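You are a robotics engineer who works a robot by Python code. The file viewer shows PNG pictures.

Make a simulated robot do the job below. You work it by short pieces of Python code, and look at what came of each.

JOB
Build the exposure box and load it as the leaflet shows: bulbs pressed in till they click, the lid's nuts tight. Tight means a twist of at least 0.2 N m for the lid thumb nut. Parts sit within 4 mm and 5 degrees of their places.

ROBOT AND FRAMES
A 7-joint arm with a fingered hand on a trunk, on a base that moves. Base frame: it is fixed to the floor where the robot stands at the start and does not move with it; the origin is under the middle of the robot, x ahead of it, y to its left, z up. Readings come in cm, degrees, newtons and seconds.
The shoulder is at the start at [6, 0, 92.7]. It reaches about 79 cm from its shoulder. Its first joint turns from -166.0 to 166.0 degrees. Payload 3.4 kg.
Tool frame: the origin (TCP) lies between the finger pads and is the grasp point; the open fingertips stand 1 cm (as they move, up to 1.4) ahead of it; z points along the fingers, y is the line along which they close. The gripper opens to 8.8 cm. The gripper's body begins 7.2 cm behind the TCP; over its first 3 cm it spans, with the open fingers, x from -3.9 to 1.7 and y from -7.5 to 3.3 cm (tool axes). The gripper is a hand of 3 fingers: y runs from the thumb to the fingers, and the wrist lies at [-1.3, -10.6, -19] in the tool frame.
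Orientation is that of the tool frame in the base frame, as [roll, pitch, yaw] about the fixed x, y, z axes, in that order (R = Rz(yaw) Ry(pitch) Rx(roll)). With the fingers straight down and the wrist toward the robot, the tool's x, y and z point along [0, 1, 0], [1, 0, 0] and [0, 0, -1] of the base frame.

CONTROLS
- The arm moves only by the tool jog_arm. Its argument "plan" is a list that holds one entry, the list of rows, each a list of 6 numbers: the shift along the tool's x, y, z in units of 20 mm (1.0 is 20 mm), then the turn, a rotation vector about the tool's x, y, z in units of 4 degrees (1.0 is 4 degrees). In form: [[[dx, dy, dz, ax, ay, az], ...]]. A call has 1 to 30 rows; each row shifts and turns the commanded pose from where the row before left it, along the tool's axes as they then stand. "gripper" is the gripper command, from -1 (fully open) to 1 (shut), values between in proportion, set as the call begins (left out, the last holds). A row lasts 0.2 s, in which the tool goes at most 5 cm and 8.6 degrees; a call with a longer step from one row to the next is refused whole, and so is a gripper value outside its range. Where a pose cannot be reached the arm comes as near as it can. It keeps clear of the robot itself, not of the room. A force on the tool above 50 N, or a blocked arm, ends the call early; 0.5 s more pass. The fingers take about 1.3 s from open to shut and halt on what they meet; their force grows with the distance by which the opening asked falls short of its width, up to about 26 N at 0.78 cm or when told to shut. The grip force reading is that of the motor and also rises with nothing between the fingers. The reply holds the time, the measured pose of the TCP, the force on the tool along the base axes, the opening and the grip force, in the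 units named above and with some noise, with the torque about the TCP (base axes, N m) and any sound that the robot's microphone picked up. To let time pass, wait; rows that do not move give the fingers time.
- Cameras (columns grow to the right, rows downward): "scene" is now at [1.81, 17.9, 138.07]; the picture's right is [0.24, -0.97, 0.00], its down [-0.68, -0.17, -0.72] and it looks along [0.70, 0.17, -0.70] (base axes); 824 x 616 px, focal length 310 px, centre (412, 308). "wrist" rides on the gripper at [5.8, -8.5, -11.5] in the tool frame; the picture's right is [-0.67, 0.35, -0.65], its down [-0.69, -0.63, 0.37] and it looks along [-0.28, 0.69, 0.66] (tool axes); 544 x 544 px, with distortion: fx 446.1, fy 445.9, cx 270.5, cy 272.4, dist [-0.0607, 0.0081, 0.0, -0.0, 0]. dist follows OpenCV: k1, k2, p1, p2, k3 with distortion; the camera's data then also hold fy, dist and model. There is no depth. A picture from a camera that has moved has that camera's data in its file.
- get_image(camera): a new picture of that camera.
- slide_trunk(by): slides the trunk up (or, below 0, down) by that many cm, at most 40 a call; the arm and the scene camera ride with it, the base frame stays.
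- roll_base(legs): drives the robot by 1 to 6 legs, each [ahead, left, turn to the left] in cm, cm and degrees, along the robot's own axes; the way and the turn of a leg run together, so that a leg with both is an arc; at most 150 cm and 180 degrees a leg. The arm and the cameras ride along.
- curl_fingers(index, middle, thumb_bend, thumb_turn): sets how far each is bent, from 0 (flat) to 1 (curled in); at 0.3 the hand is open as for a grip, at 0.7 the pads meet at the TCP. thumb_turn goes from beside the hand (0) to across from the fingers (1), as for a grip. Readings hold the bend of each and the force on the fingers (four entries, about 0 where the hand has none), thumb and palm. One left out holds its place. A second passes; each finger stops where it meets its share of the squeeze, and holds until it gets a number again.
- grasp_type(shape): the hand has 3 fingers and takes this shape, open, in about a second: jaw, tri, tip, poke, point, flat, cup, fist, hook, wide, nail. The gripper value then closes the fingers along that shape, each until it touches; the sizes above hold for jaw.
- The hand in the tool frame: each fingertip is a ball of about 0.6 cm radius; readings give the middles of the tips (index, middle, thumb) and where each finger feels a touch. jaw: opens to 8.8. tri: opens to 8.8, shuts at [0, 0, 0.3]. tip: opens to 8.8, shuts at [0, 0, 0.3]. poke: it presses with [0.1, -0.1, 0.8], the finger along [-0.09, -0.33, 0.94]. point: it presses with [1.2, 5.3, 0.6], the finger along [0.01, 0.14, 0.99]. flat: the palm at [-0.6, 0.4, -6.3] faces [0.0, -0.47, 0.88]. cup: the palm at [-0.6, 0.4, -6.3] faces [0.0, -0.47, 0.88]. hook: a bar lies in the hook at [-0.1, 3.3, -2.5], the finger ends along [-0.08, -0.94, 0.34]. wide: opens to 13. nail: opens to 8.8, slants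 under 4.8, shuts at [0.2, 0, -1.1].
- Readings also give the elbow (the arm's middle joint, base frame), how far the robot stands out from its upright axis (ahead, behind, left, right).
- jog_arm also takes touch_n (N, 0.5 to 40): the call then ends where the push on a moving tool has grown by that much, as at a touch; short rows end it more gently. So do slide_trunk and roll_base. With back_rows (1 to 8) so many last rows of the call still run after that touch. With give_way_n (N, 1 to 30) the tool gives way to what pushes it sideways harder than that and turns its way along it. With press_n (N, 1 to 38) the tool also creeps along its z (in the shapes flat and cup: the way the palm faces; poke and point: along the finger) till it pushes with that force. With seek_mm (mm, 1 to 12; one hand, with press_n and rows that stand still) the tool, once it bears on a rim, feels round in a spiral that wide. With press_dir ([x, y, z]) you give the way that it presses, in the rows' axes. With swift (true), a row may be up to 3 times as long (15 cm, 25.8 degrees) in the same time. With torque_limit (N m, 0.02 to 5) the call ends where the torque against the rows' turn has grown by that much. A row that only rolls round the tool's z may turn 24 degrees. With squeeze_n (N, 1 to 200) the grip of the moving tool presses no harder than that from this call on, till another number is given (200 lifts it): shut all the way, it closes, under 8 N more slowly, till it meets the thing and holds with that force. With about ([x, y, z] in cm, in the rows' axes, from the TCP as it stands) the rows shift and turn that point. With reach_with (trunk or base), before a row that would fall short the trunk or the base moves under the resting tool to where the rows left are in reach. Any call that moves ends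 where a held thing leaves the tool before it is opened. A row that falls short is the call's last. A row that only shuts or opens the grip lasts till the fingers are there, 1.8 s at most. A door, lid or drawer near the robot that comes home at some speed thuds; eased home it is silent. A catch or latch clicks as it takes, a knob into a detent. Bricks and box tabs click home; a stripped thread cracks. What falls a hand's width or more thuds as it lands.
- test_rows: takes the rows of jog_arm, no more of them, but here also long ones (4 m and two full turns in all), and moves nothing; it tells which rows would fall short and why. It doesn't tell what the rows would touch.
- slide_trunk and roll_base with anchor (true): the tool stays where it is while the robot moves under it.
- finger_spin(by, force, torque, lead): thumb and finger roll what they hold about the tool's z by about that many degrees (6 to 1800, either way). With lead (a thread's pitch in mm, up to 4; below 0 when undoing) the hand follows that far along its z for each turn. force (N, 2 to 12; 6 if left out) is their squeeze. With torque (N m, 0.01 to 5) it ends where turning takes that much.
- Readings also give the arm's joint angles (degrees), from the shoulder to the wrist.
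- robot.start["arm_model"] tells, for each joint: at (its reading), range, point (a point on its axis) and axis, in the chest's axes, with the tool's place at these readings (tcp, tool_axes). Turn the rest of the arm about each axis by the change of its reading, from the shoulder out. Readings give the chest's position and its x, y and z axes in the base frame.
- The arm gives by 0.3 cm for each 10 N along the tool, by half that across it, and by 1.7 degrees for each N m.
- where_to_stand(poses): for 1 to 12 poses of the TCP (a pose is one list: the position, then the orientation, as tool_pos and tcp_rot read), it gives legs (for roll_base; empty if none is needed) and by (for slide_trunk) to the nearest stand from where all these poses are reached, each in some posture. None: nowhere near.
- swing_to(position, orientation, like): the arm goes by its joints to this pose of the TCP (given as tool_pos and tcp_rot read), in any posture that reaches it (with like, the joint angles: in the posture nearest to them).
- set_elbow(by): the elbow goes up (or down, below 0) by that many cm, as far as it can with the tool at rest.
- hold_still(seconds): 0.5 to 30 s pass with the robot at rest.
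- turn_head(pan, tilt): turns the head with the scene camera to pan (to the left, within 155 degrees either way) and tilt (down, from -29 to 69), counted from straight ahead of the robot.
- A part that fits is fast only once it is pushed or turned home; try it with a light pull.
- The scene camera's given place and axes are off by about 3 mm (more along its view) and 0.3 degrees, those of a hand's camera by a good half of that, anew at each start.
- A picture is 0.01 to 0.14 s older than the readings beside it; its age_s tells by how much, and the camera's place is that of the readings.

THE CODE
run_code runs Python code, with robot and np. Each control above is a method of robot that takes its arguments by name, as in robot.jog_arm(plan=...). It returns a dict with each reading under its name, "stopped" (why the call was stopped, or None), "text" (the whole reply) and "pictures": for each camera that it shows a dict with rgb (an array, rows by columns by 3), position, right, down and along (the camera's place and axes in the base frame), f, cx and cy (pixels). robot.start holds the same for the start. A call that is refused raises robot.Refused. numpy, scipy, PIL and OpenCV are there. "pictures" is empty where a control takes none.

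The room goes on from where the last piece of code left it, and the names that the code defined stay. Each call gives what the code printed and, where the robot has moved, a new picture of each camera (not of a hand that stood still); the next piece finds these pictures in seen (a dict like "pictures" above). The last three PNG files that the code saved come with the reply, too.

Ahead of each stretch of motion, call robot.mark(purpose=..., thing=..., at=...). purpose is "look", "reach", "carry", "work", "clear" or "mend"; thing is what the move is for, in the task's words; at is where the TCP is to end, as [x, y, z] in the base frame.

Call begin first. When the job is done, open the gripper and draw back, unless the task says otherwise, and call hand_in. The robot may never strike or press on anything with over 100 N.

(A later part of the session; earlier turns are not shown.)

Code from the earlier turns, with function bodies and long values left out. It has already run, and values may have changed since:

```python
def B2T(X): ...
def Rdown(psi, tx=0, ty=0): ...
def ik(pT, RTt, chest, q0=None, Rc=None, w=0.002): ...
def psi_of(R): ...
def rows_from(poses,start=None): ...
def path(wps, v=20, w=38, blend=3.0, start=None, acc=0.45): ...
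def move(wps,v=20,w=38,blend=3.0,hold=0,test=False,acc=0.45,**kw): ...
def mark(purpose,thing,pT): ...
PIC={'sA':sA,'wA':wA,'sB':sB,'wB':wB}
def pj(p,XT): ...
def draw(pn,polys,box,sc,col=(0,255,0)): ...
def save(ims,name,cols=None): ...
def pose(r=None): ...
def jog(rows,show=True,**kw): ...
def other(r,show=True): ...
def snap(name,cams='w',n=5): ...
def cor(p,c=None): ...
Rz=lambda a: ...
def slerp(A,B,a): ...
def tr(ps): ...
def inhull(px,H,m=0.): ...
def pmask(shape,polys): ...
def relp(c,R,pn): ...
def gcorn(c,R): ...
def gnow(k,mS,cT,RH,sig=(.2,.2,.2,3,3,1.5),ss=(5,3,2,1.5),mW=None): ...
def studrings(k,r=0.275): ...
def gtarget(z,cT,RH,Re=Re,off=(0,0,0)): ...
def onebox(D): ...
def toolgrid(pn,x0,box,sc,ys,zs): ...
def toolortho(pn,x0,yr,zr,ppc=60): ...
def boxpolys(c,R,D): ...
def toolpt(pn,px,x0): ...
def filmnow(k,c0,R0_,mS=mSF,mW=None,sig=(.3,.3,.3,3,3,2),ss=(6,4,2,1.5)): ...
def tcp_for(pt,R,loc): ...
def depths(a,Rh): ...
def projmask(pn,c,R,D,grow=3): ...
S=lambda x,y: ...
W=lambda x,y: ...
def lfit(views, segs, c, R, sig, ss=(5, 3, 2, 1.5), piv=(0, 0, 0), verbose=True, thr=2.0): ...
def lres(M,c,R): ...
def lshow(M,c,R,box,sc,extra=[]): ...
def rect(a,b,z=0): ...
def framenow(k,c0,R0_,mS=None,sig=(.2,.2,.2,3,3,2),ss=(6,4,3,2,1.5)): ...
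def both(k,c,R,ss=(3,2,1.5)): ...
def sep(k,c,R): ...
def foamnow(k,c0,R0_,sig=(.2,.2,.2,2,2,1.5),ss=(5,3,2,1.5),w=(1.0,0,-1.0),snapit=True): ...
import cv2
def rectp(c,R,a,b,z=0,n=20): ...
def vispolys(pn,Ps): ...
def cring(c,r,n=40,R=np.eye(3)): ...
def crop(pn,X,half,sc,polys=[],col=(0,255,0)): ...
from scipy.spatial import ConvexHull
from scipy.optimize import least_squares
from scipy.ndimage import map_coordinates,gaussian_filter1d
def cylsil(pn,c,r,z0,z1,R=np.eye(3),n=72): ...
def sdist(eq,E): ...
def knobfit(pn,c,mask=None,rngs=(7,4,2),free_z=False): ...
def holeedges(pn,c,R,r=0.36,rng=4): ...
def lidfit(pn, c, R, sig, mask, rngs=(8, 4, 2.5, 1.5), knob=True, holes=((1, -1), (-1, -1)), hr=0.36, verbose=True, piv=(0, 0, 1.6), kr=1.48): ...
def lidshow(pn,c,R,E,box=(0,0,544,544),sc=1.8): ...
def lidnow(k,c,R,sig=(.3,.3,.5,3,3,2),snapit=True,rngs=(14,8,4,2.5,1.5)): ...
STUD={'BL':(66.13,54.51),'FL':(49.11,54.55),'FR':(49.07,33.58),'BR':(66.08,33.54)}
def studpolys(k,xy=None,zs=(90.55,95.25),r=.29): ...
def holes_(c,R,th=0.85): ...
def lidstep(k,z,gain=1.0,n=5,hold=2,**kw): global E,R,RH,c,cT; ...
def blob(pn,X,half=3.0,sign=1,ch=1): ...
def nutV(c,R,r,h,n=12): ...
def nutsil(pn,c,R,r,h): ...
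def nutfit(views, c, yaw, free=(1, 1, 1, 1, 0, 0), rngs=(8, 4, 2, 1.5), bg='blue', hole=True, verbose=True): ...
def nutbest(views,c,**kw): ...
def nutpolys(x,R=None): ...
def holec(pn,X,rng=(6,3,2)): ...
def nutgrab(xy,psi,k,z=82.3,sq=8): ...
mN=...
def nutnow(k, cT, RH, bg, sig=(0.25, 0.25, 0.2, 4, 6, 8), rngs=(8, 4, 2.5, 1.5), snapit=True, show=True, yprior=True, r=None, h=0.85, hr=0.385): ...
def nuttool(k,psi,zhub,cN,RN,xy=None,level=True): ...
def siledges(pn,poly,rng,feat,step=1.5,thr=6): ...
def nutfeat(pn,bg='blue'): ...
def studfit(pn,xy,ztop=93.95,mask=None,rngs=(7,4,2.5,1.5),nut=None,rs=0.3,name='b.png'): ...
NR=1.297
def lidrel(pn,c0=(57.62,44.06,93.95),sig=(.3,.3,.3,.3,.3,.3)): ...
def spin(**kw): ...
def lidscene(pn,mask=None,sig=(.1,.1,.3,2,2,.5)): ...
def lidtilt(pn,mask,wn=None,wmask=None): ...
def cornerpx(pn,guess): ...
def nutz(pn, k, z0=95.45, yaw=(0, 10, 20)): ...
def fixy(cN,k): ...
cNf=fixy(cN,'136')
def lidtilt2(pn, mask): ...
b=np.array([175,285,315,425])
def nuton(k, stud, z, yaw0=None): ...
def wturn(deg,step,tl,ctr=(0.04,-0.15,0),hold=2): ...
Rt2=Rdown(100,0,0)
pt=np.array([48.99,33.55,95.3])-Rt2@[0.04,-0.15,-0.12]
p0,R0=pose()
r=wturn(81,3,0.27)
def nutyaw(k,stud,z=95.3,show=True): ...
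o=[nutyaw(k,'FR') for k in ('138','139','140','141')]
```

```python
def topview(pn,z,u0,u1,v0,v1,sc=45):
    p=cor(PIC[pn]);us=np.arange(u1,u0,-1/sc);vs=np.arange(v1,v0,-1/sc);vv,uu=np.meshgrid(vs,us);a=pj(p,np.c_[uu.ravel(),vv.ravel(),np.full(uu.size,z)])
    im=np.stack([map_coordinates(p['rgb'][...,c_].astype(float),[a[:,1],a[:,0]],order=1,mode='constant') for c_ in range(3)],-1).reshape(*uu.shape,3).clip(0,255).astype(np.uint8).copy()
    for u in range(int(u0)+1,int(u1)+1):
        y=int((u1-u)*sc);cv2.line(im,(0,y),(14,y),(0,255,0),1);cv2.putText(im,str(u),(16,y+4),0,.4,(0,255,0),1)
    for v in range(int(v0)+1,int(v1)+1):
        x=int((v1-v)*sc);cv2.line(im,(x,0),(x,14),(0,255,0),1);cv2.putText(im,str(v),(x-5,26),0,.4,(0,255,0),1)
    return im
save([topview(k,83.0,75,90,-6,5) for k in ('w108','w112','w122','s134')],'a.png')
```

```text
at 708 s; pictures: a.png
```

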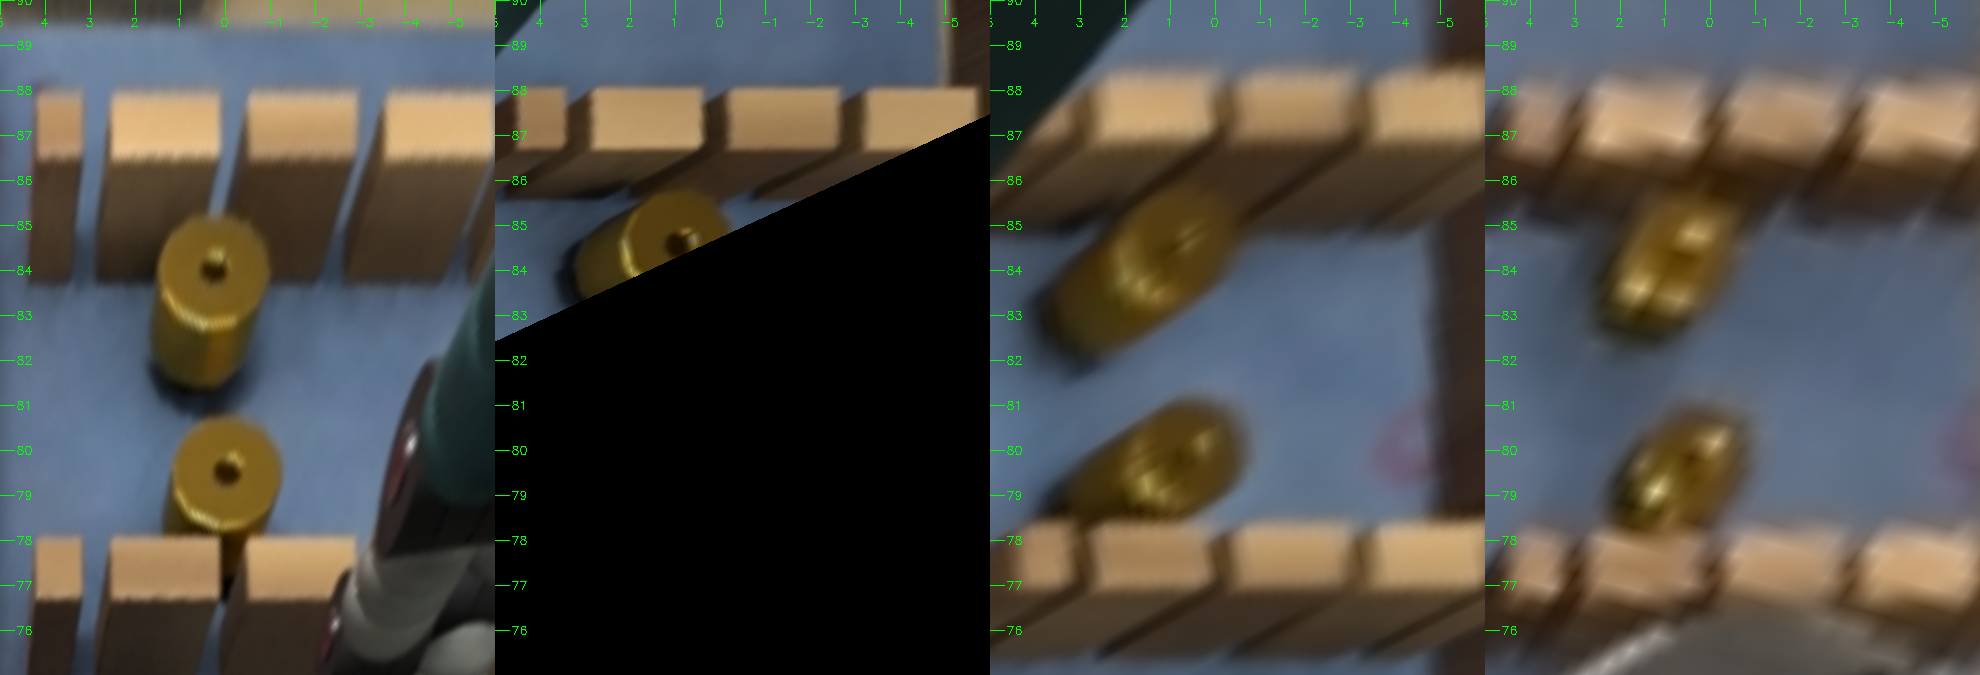

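```python
p0,R0=pose();Rg=Rdown(-80,0,0);pp=np.array([79.6,26.1,92.0])
ps0=psi_of(R0)
wps=[(p0+[0,0,2.4],R0),(np.array([53,32.5,99.6]),Rdown(55,0,0)),(np.array([62,30,99.8]),Rdown(5,0,0)),(np.array([73,27.5,98.5]),Rdown(-48,0,0)),(pp,Rg)]
ps=path(wps,20,40,3,acc=.5);print(len(ps),tr(ps))
mark('clear','lid thumb nut',p0+[0,0,2.4])
r=jog([[0]*6]*2+rows_from(ps[:3]),gripper=0.08) if False else None
mark('reach','lid thumb nut',pp)
r=jog([[0]*6]*3+rows_from(ps),gripper=0.08)
snap('142','ws',2)
print(r['stands out'],B2T(np.r_[r['robot x, y, heading'][:2],0]))
```

```text
23 every row is in reach
t=714.9 p=[79.61 25.72 91.78] psi=-80.7 z=[0.002, 0.0, -1.0] F=[-0.7 -0.2 -0.5] T=[-0.   -0.04  0.  ] w=4.00 gf=0.0 ff=[0.1, 0.1, 0.1, 0.1, 0.0, 0.0] q=[0, 45, -15, 57, -26, 68, 78]  
   joints allow a turn about the tool's z of: [20.0, -130.0]
   est [79.65 25.61 91.78] psi -80.65 innov [ 0.05 -0.49 -0.22] [-0.02  0.04  0.65]
[66.2, 26.7, 28.0, 27.4] [19.11 43.63  0.  ]
at 715 s; pictures: scene, wrist
```

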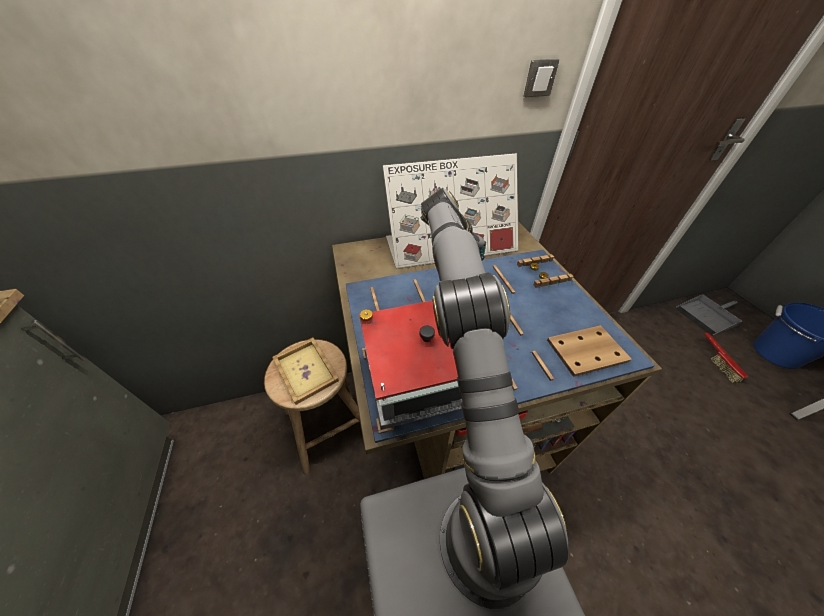

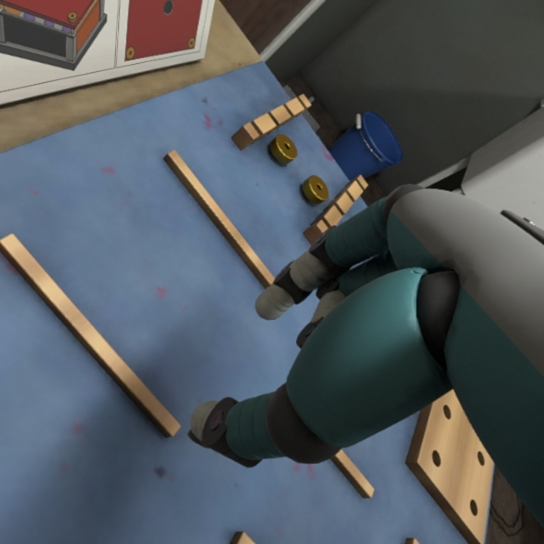

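```python
mark('reach','lid thumb nut',(80.1,-0.6,91.8))
r=robot.roll_base(legs=[[-2.7,0,0],[0,-26.3,0],[3.4,0,0]]);other(r)
print(r['stopped'],r['stands out'],B2T(np.r_[r['robot x, y, heading'][:2],0]),r['robot x, y, heading'])
snap('143','ws',3)
x3=nutbest(['w143','w142','s143'],(80.4,-.4,82.38),free=(1,1,.1,1,0,0),rngs=(10,6,4,2,1.5),bg='blue')
x4=nutbest(['w143','w142','s143'],(85.1,-.1,82.38),free=(1,1,.1,1,0,0),rngs=(10,6,4,2,1.5),bg='blue')
save([crop(k,x[:3],45,5,nutpolys(x)) for x in (x3,x4) for k in ('w143','w142')],'a.png')
```

```text
t=717.9 p=[80.28 -0.39 91.81] psi=-80.1 z=[-0.0, 0.002, -1.0] F=[-0.  -0.4  1. ] T=[0.01 0.01 0.  ] w=4.00 gf=0.0 ff=[0.0, 0.1, 0.0, 0.1, 0.0, 0.0] q=[0, 45, -15, 57, -26, 68, 78]  
None [66.2, 27.4, 27.8, 26.6] [19.75 16.9   0.  ] [14.67, 21.46, 14.9]
['w143', 'w142', 's143'] [80.45 -0.42 82.35 18.02  1.3   0.88] 0.416
['w143', 'w142', 's143'] [85.14 -0.1  82.37 23.24  1.3   0.88] 0.391
at 718 s; pictures: scene, wrist, a.png
```

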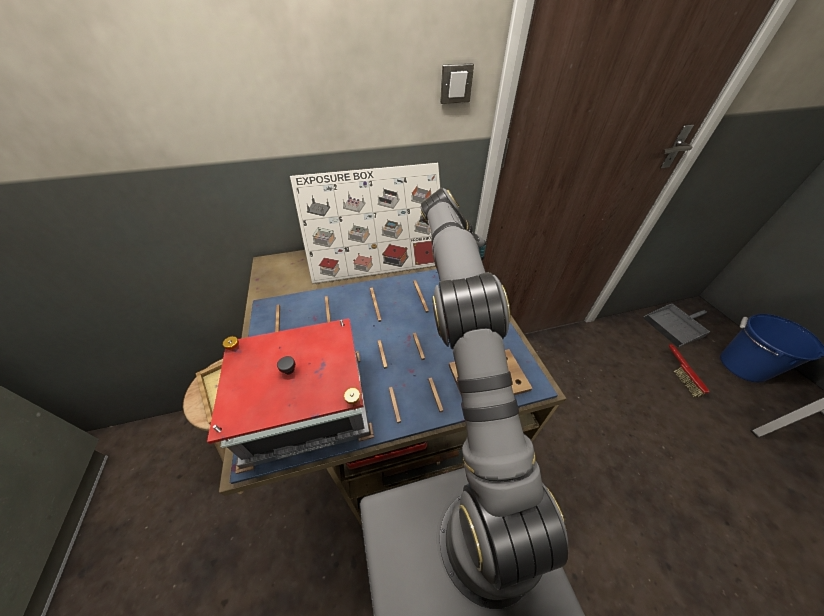

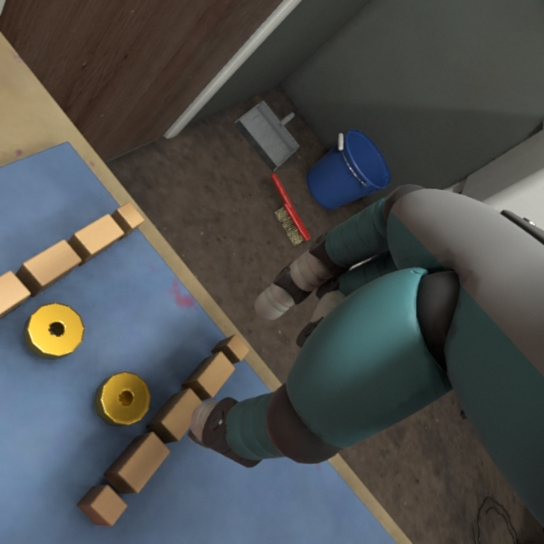

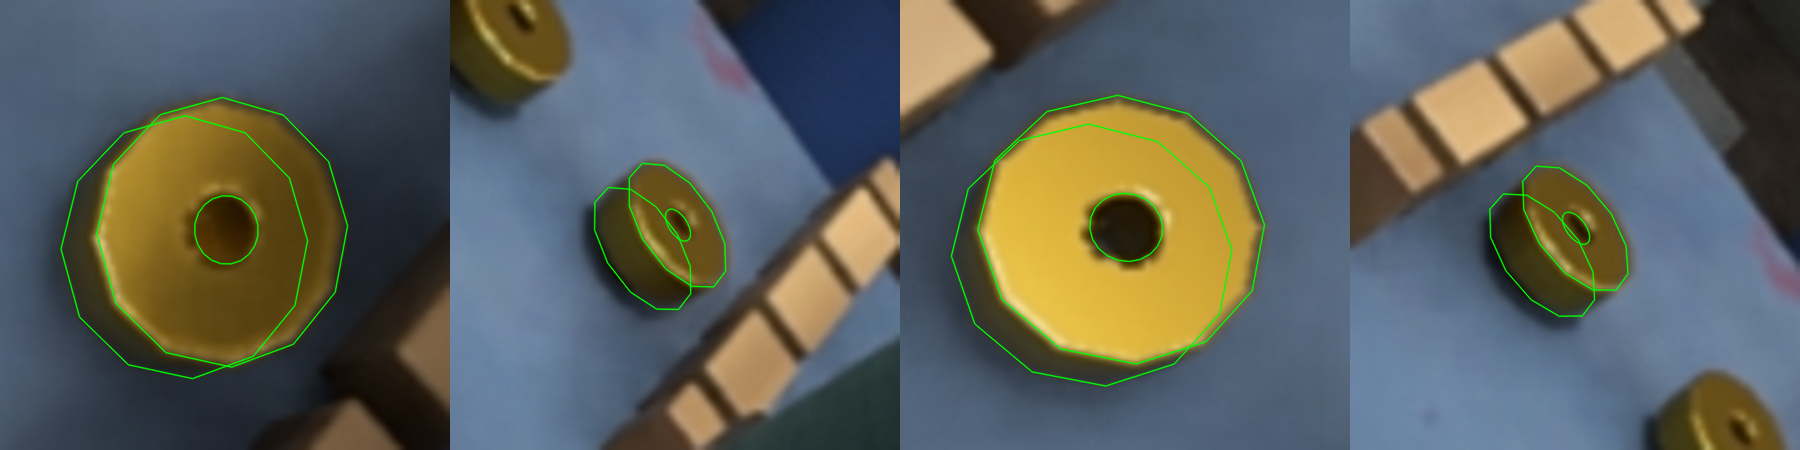

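```python
Rg=Rdown(-85,0,0);ph=np.array([80.44,-0.41,85.0])-Rg@[0.05,-0.1,0]
mark('reach','lid thumb nut',ph)
print(tr([(ph,Rg),(ph-[0,0,2.8],Rg),(np.array([85.1,-0.2,85]),Rdown(-77,0,0)),(np.array([85.1,-0.2,82.2]),Rdown(-77,0,0))]))
r=move([(ph,Rg)],v=14,acc=.4,hold=1)
snap('144','ws',3)
def nutat(pn,x0,z=82.38):
    x=nutbest([pn],x0[:3],free=(1,1,1,1,0,0),rngs=(8,4,2,1.5),bg='blue');C=B2T(cor(PIC[pn])['position']);X=x[:3]+(C-x[:3])*(z-x[2])/(C[2]-x[2]);print('   at z',X);return np.r_[X,x[3:]]
xa=nutat('w144',x3);xb=nutat('w144',x4)
save([crop('w144',x[:3],50,8,nutpolys(x)) for x in (xa,xb)],'a.png')
```

```text
every row is in reach
t=720.0 p=[80.31 -0.43 84.97] psi=-85.0 z=[0.0, -0.002, -1.0] F=[-0.  -0.1  0.7] T=[0.   0.   0.01] w=4.00 gf=0.1 ff=[0.0, 0.0, 0.1, 0.0, 0.0, 0.0] q=[-1, 51, -16, 60, -26, 64, 87]  
   joints allow a turn about the tool's z of: [20.0, -140.0]
   est [80.31 -0.51 85.01] psi -85.00 innov [-0.18  0.    0.02] [-0.08  0.01 -0.  ]
['w144'] [80.49 -0.36 82.46 18.95  1.3   0.88] 0.482
   at z [80.47 -0.41 82.38]
['w144'] [85.16 -0.22 82.18 23.08  1.3   0.88] 0.222
   at z [85.16 -0.09 82.38]
at 720 s; pictures: scene, wrist, a.png
```

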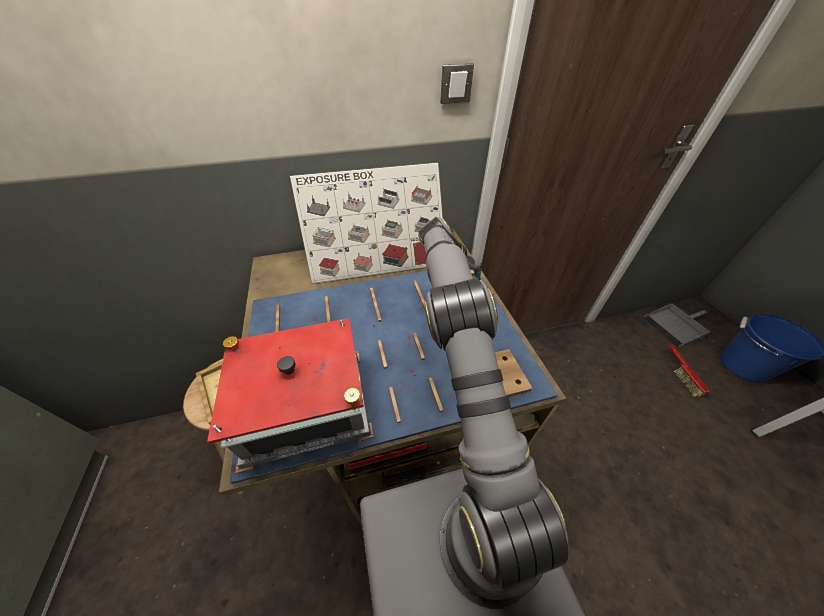

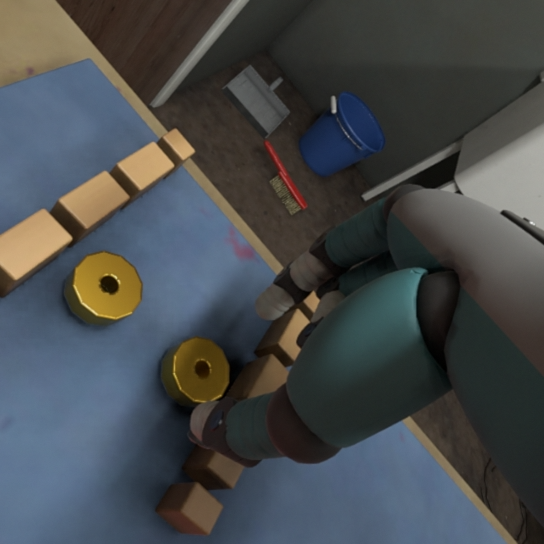

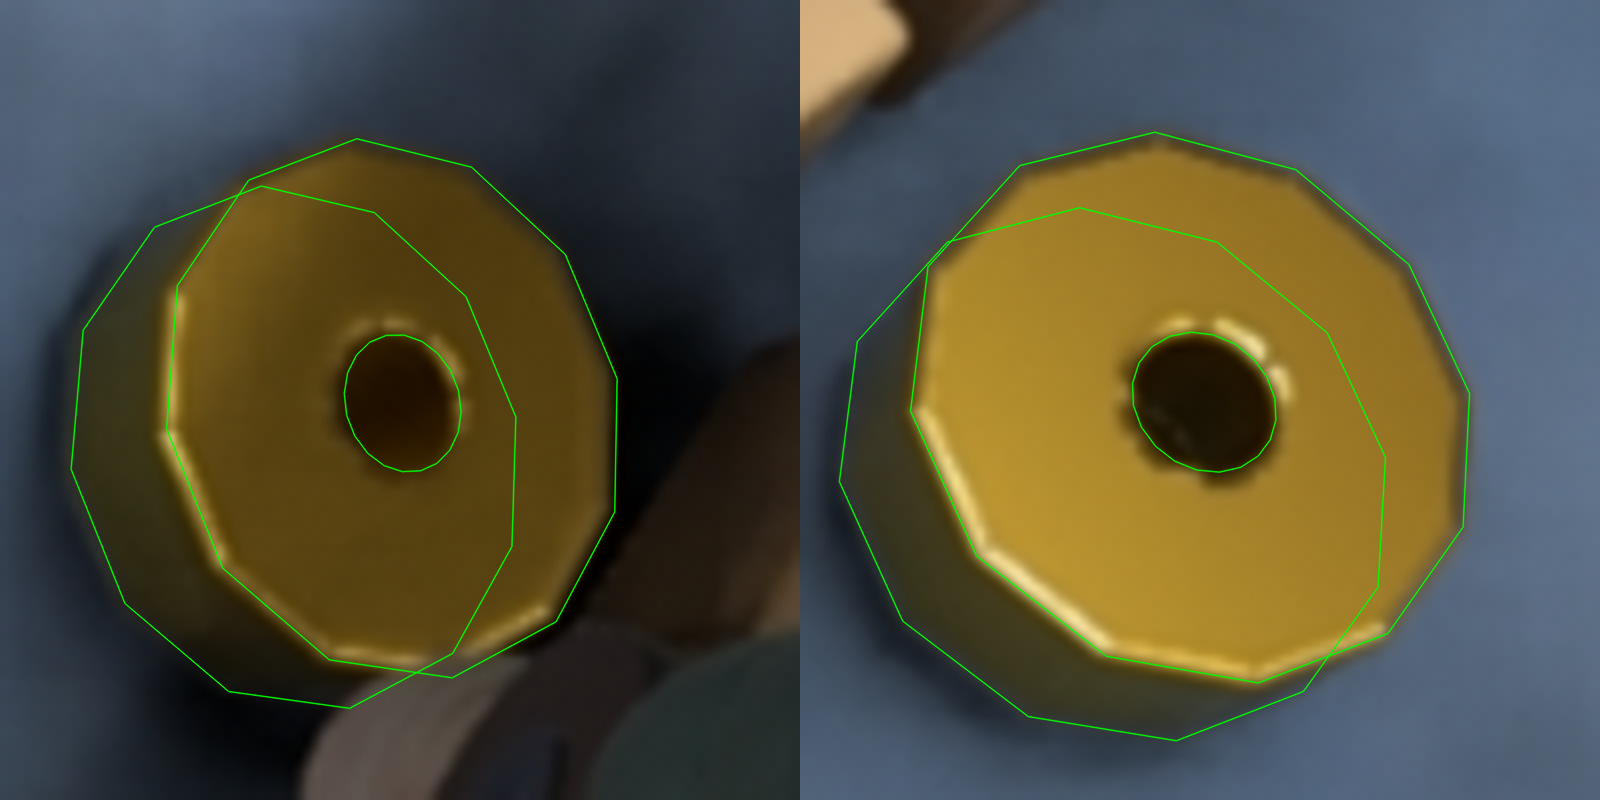

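```python
r=nutgrab((80.47,-0.39),-85.5,'145',z=82.3)
cN,RN=nutnow('145',np.array([.06,-.18,-.12]),Rdown(-85.5,0,0).T@Rz(19),'any',snapit=False,rngs=(8,5,3,2,1.5),hr=.34)
chest=B2T(r['chest position']);print(chest)
for k,xy in STUD.items():
    for psi in (-60,-30,0,30,60,90):
        q,e=ik((*xy,95.2),Rdown(psi,0,0),chest);w=np.r_[xy,95.2+19]+Rz(psi)@[-10.6,-1.3,0]
        print(k,psi,q.round(),round(e,2),round(np.linalg.norm(w-chest-[6,0,0]),1))
```

```text
t=721.6 p=[80.29 -0.5  82.29] psi=-85.4 z=[0.0, -0.002, -1.0] F=[-0.2 -0.3  0.9] T=[-0.02 -0.   -0.03] w=4.00 gf=0.1 ff=[0.0, 0.0, 0.0, 0.1, 0.0, 0.0] q=[-1, 54, -17, 60, -26, 62, 89]  
   joints allow a turn about the tool's z of: [20.0, -140.0]
   est [80.39 -0.51 82.3 ] psi -85.45 innov [-0.11 -0.09 -0.  ] [-0.08 -0.   -0.16]
t=723.3 p=[80.28 -0.52 82.29] psi=-85.4 z=[0.0, -0.002, -1.0] F=[-0.4 -0.6  0.9] T=[ 0.01  0.01 -0.06] w=1.94 gf=7.6 ff=[7.5, 0.0, 0.1, 0.1, 7.5, 0.0] q=[-1, 54, -17, 60, -26, 62, 89]  
   mean force: [0.1, 0.07, 0.03] | touch: [[0.1, 1.32, 0.29], -, [0.06, -1.13, 0.33]] | joints allow a turn about the tool's z of: [20.0, -140.0]
   est [80.36 -0.53 82.3 ] psi -85.42 innov [-0.09 -0.07  0.  ] [-0.05  0.01 -0.1 ]
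[[0.08, 1.64, 0.28], [-0.72, -0.3, -4.47], [0.0, -1.64, 0.3]] [[0.1, 1.32, 0.29], None, [0.06, -1.13, 0.33]]
nut in hand top [ 0.24 -0.09 -0.19] axis [-0.011, 0.015, -1.0] ym 0.00 [(120, 0.31, 0.35), (45, -0.15, 0.15), (49, -0.07, 0.08)] sd [0.02 0.04 0.05 0.85 0.76 1.42] 
   world top [80.59 -0.42 82.49] axis [-0.009, -0.015, 1.0] hub [80.6  -0.4  81.14]
[20.08 17.07 97.06]
BL -60 [-57.  66. -24.  14. -15. 109. 101.] 1.41 59.5
BL -30 [-67.  45. -27.  53. -18.  78.  81.] 0.0 54.2
BL 0 [-65.  31. -21.  74. -21.  53.  59.] 0.0 49.7
BL 30 [-51.  24.  -8.  83.  -9.  38.  20.] 0.0 47.4
BL 60 [-30.  26.  11.  80.  13.  41. -29.] 0.0 48.4
BL 90 [-20.  38.  22.  64.  19.  59. -61.] 0.0 52.2
FL -60 [-90.  39. -32.  65. -12. 100. 120.] 0.0 51.8
FL -30 [-88.  23. -19.  84. -29.  81. 106.] 0.0 46.9
FL 0 [-76.  11.  -5. 100. -39.  62.  88.] 0.0 41.9
FL 30 [-64.   2.   1. 111. -33.  40.  55.] 0.0 38.3
FL 60 [-57.   0.  -1. 113.   5.  30.  -7.] 0.0 37.6
FL 90 [-47.   6.   1. 106.  35.  44. -62.] 0.0 40.1
FR -60 [-37.  -7.  19. 120. -31.  85. 123.] 0.0 34.5
FR -30 [-22. -23.  30. 132. -28.  65.  92.] 0.0 29.9
FR 0 [-19. -36.  24. 141. -15.  45.  50.] 0.0 26.0
FR 30 [-32. -37.   2. 144.  -2.  36.   6.] 0.0 24.6
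FR 60 [-48. -34. -21. 140.  12.  41. -40.] 0.0 26.3
FR 90 [-48. -22. -29. 131.  29.  58. -84.] 0.0 30.3
BR -60 [-48.  19. -14.  90. -33.  78. 104.] 0.0 45.2
BR -30 [-35.   7.  -1. 105. -40.  58.  84.] 0.0 40.4
BR 0 [-24.  -1.   3. 114. -28.  37.  46.] 0.0 37.3
BR 30 [-21.  -1.  -3. 114.  14.  31. -21.] 0.0 37.2
BR 60 [-10.   6.   0. 106.  37.  48. -70.] 0.0 40.3
BR 90 [  2.  18.  12.  91.  35.  69. -93.] 0.0 45.1
at 723 s; pictures: scene, wrist, a.png
```

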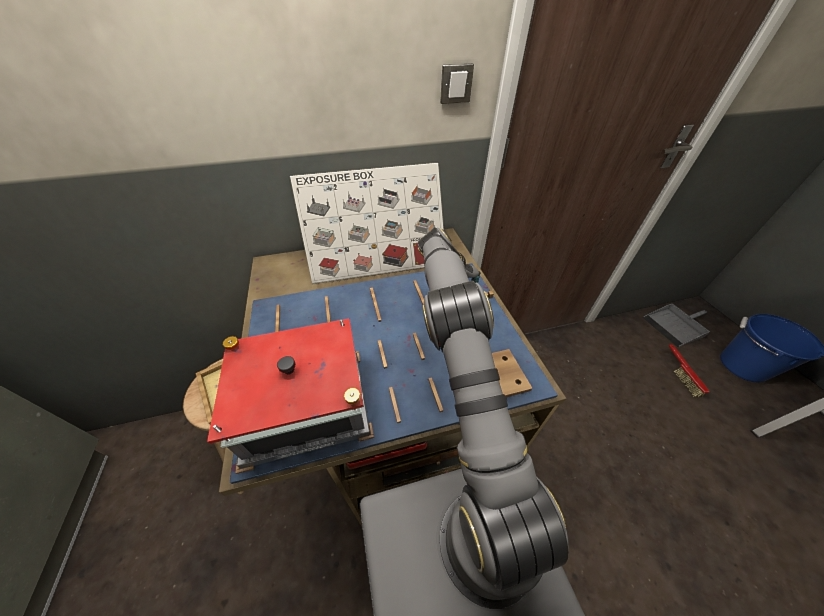

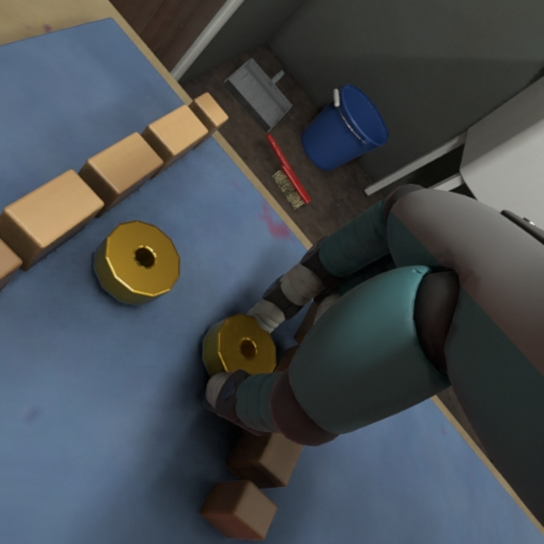

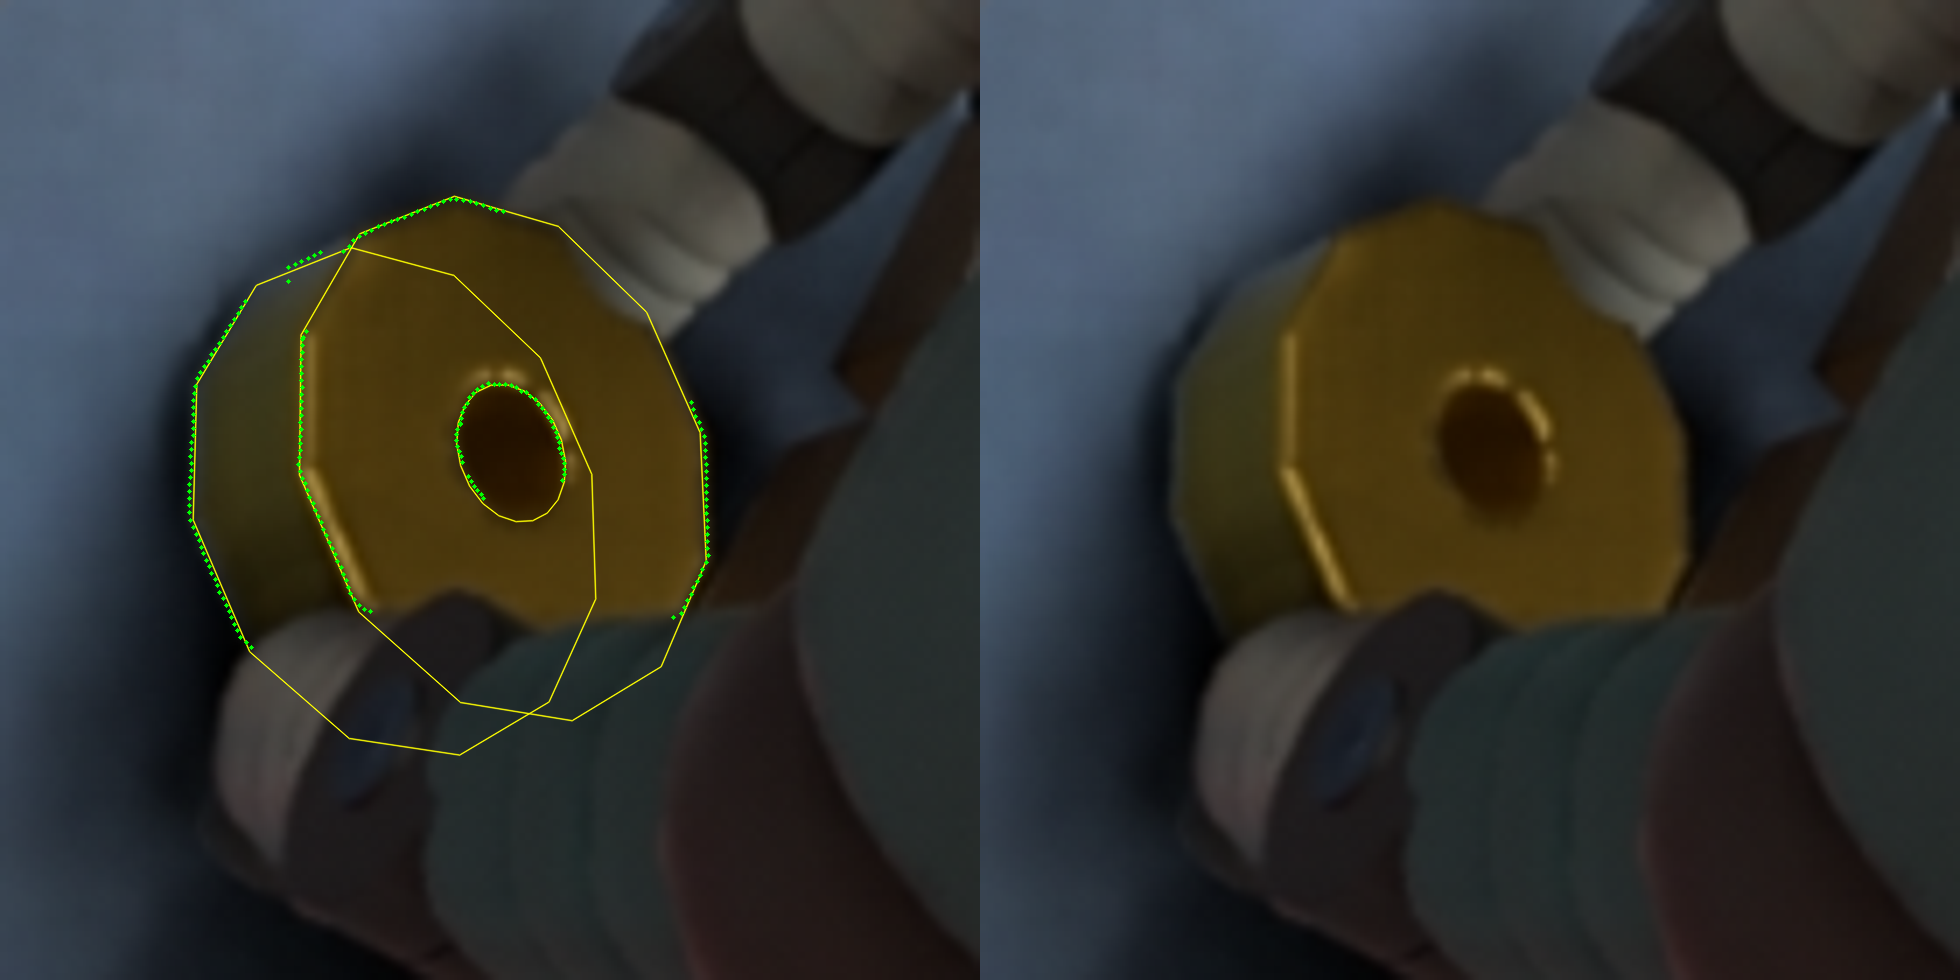

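```python
mN0=mN.copy();mN=np.maximum(mN0,np.roll(mN0,-6,0))
cN=fixy(cN,'145');print(cN)
pt,Rt2=nuttool('FL',30,96.55,cN,RN,level=False);p0,R0=pose()
wps=[(p0+[0,0,3.2],R0),(np.array([73,12,95]),Rdown(-62,0,0)),(np.array([63,30,100]),Rdown(-20,0,0)),(np.array([pt[0]+1.5,pt[1]-2.7,99.8]),Rdown(27,0,0)),(pt,Rt2)]
ps=path(wps,20,38,4,acc=.7);print(len(ps),tr(ps))
mark('carry','lid thumb nut',pt)
r=jog(rows_from(ps)+[[0]*6]*2)
cN,RN=nutnow('146',cN,RN,'any',rngs=(6,4,2.5,1.5),hr=.33)
p,Rt=pose();sx=studfit('w146',STUD['FL'],ztop=93.85,nut=(p+Rt@cN,Rt@RN))
```

```text
[ 0.19 -0.01 -0.08]
22 every row is in reach
t=728.7 p=[49.16 54.59 98.08] psi=30.0 z=[0.005, 0.005, -1.0] F=[ 0.3 -0.8 -0.5] T=[ 0.03 -0.02  0.04] w=1.94 gf=7.5 ff=[7.2, 0.0, 0.0, 0.0, 7.1, 0.1] q=[-48, 1, 17, 107, -30, 44, 51]  
   mean force: [-0.19, 0.08, -0.7] | touch: [[0.08, 1.29, 0.23], -, [0.13, -1.09, 0.28]] | joints allow a turn about the tool's z of: [100.0, -150.0]
   est [49.21 54.52 98.04] psi 29.97 innov [-0.03  0.14  0.24] [-0.34  0.11  0.03]
nut in hand top [ 0.26 -0.   -0.09] axis [-0.024, 0.008, -1.0] ym 0.05 [(118, 0.13, 0.17), (48, -0.24, 0.34), (67, -0.03, 0.16)] sd [0.02 0.04 0.05 0.94 0.73 1.36] 
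   world top [49.08 54.74 98.13] axis [0.015, -0.021, 1.0] hub [49.06 54.77 96.78]
stud [49.15 54.41  0.29] 34 53
at 729 s; pictures: scene, wrist, a.png, b.png
```

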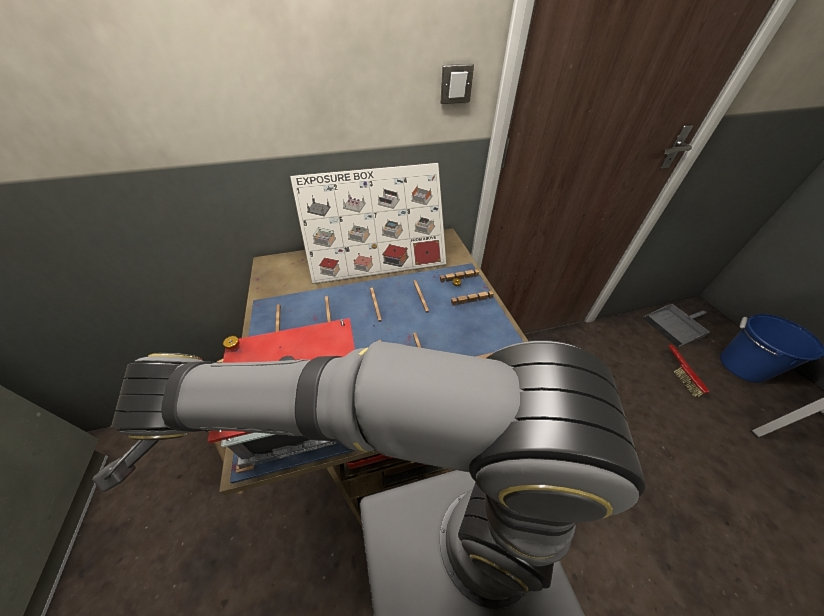

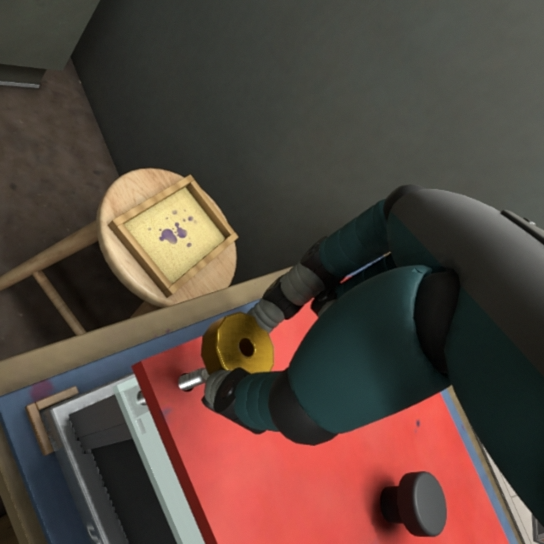

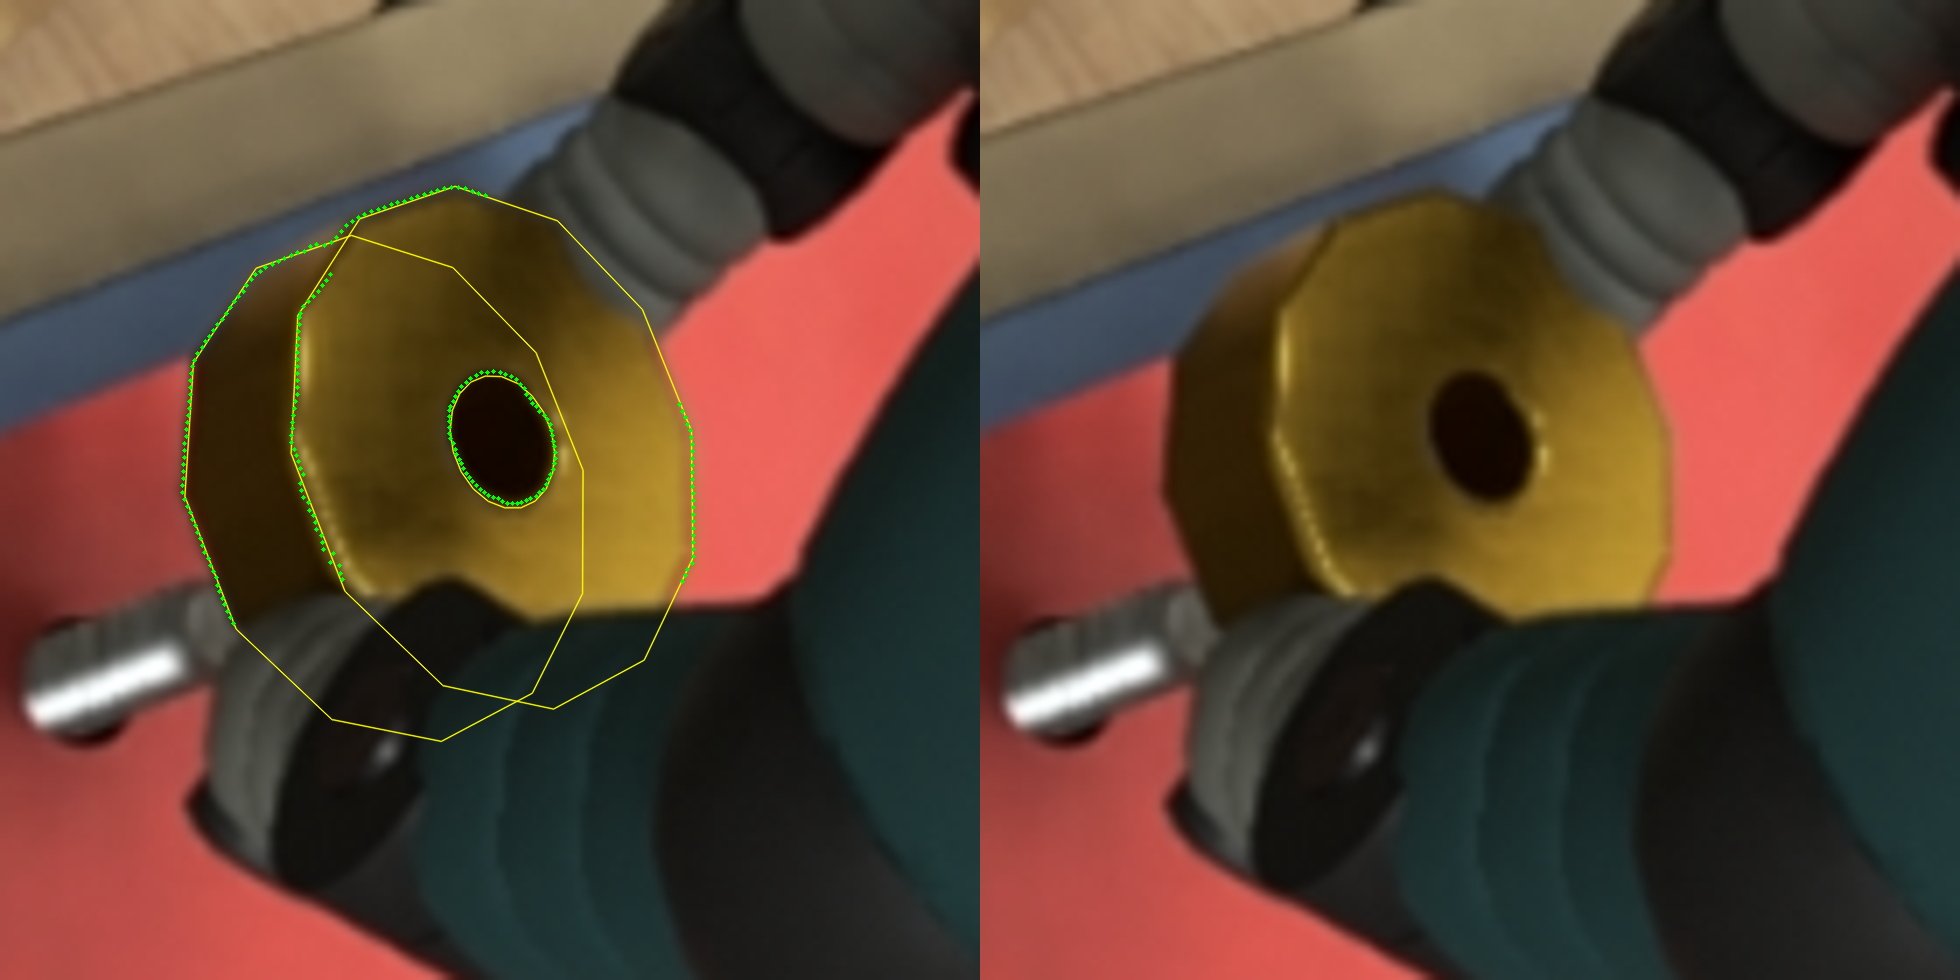

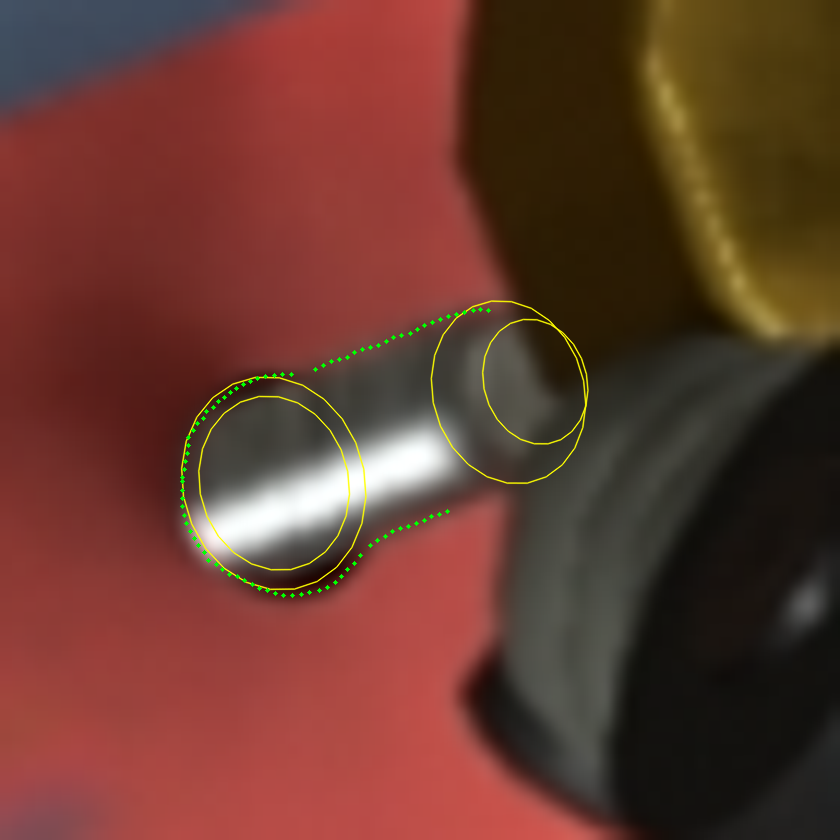

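```python
def nutcentre(k,stud,sxy,psi,ztop,zhub=95.75):
    global cN,RN,cNf,sx
    p0,R0=pose();Rt2=Rdown(psi,0,0);pt=np.r_[sxy,zhub]-Rt2@(cNf+[0.01,0.0,1.42]);print(pt-p0)
    mark('carry','lid thumb nut',pt)
    r=jog(rows_from([(p0+(pt-p0)*[.6,.6,.3],slerp(R0,Rt2,.6)),(p0+(pt-p0)*[1,1,.75],Rt2),(pt,Rt2)])+[[0]*6]*2)
    cN,RN=nutnow(k,cN,RN,'any',rngs=(6,4,2.5,1.5),hr=.33);cNf=fixy(cN,k)
    p,Rt=pose();print('top',p+Rt@cNf);sx=studfit('w'+k,sxy,ztop=ztop,nut=(p+Rt@cN,Rt@RN))
cNf=fixy(cN,'146');print(cNf)
nutcentre('147','FL',(49.10,54.44),30,93.9)
```

```text
[ 0.23  0.05 -0.02]
[-0.03 -0.31 -0.89]
t=729.8 p=[49.46 54.25 97.05] psi=30.0 z=[-0.007, -0.002, -1.0] F=[ 1.   0.  -0.1] T=[-0.02 -0.01  0.01] w=1.94 gf=8.1 ff=[7.1, 0.1, 0.1, 0.1, 7.1, 0.0] q=[-48, 1, 17, 108, -29, 43, 51]  
   mean force: [0.24, 0.06, -0.15] | touch: [[0.07, 1.29, 0.32], -, [0.04, -1.07, 0.26]] | joints allow a turn about the tool's z of: [100.0, -150.0]
   est [49.29 54.25 97.1 ] psi 29.99 innov [ 0.24  0.07 -0.1 ] [0.4  0.09 0.02]
nut in hand top [ 0.25  0.02 -0.07] axis [-0.022, 0.009, -1.0] ym 0.05 [(116, 0.1, 0.18), (48, -0.12, 0.26), (67, -0.05, 0.17)] sd [0.02 0.04 0.05 0.92 0.7  1.32] 
   world top [49.18 54.47 97.17] axis [0.022, -0.014, 1.0] hub [49.15 54.49 95.82]
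top [49.22 54.47 97.12]
stud [49.1  54.53  0.31] 15 52
at 730 s; pictures: scene, wrist, a.png, b.png
```

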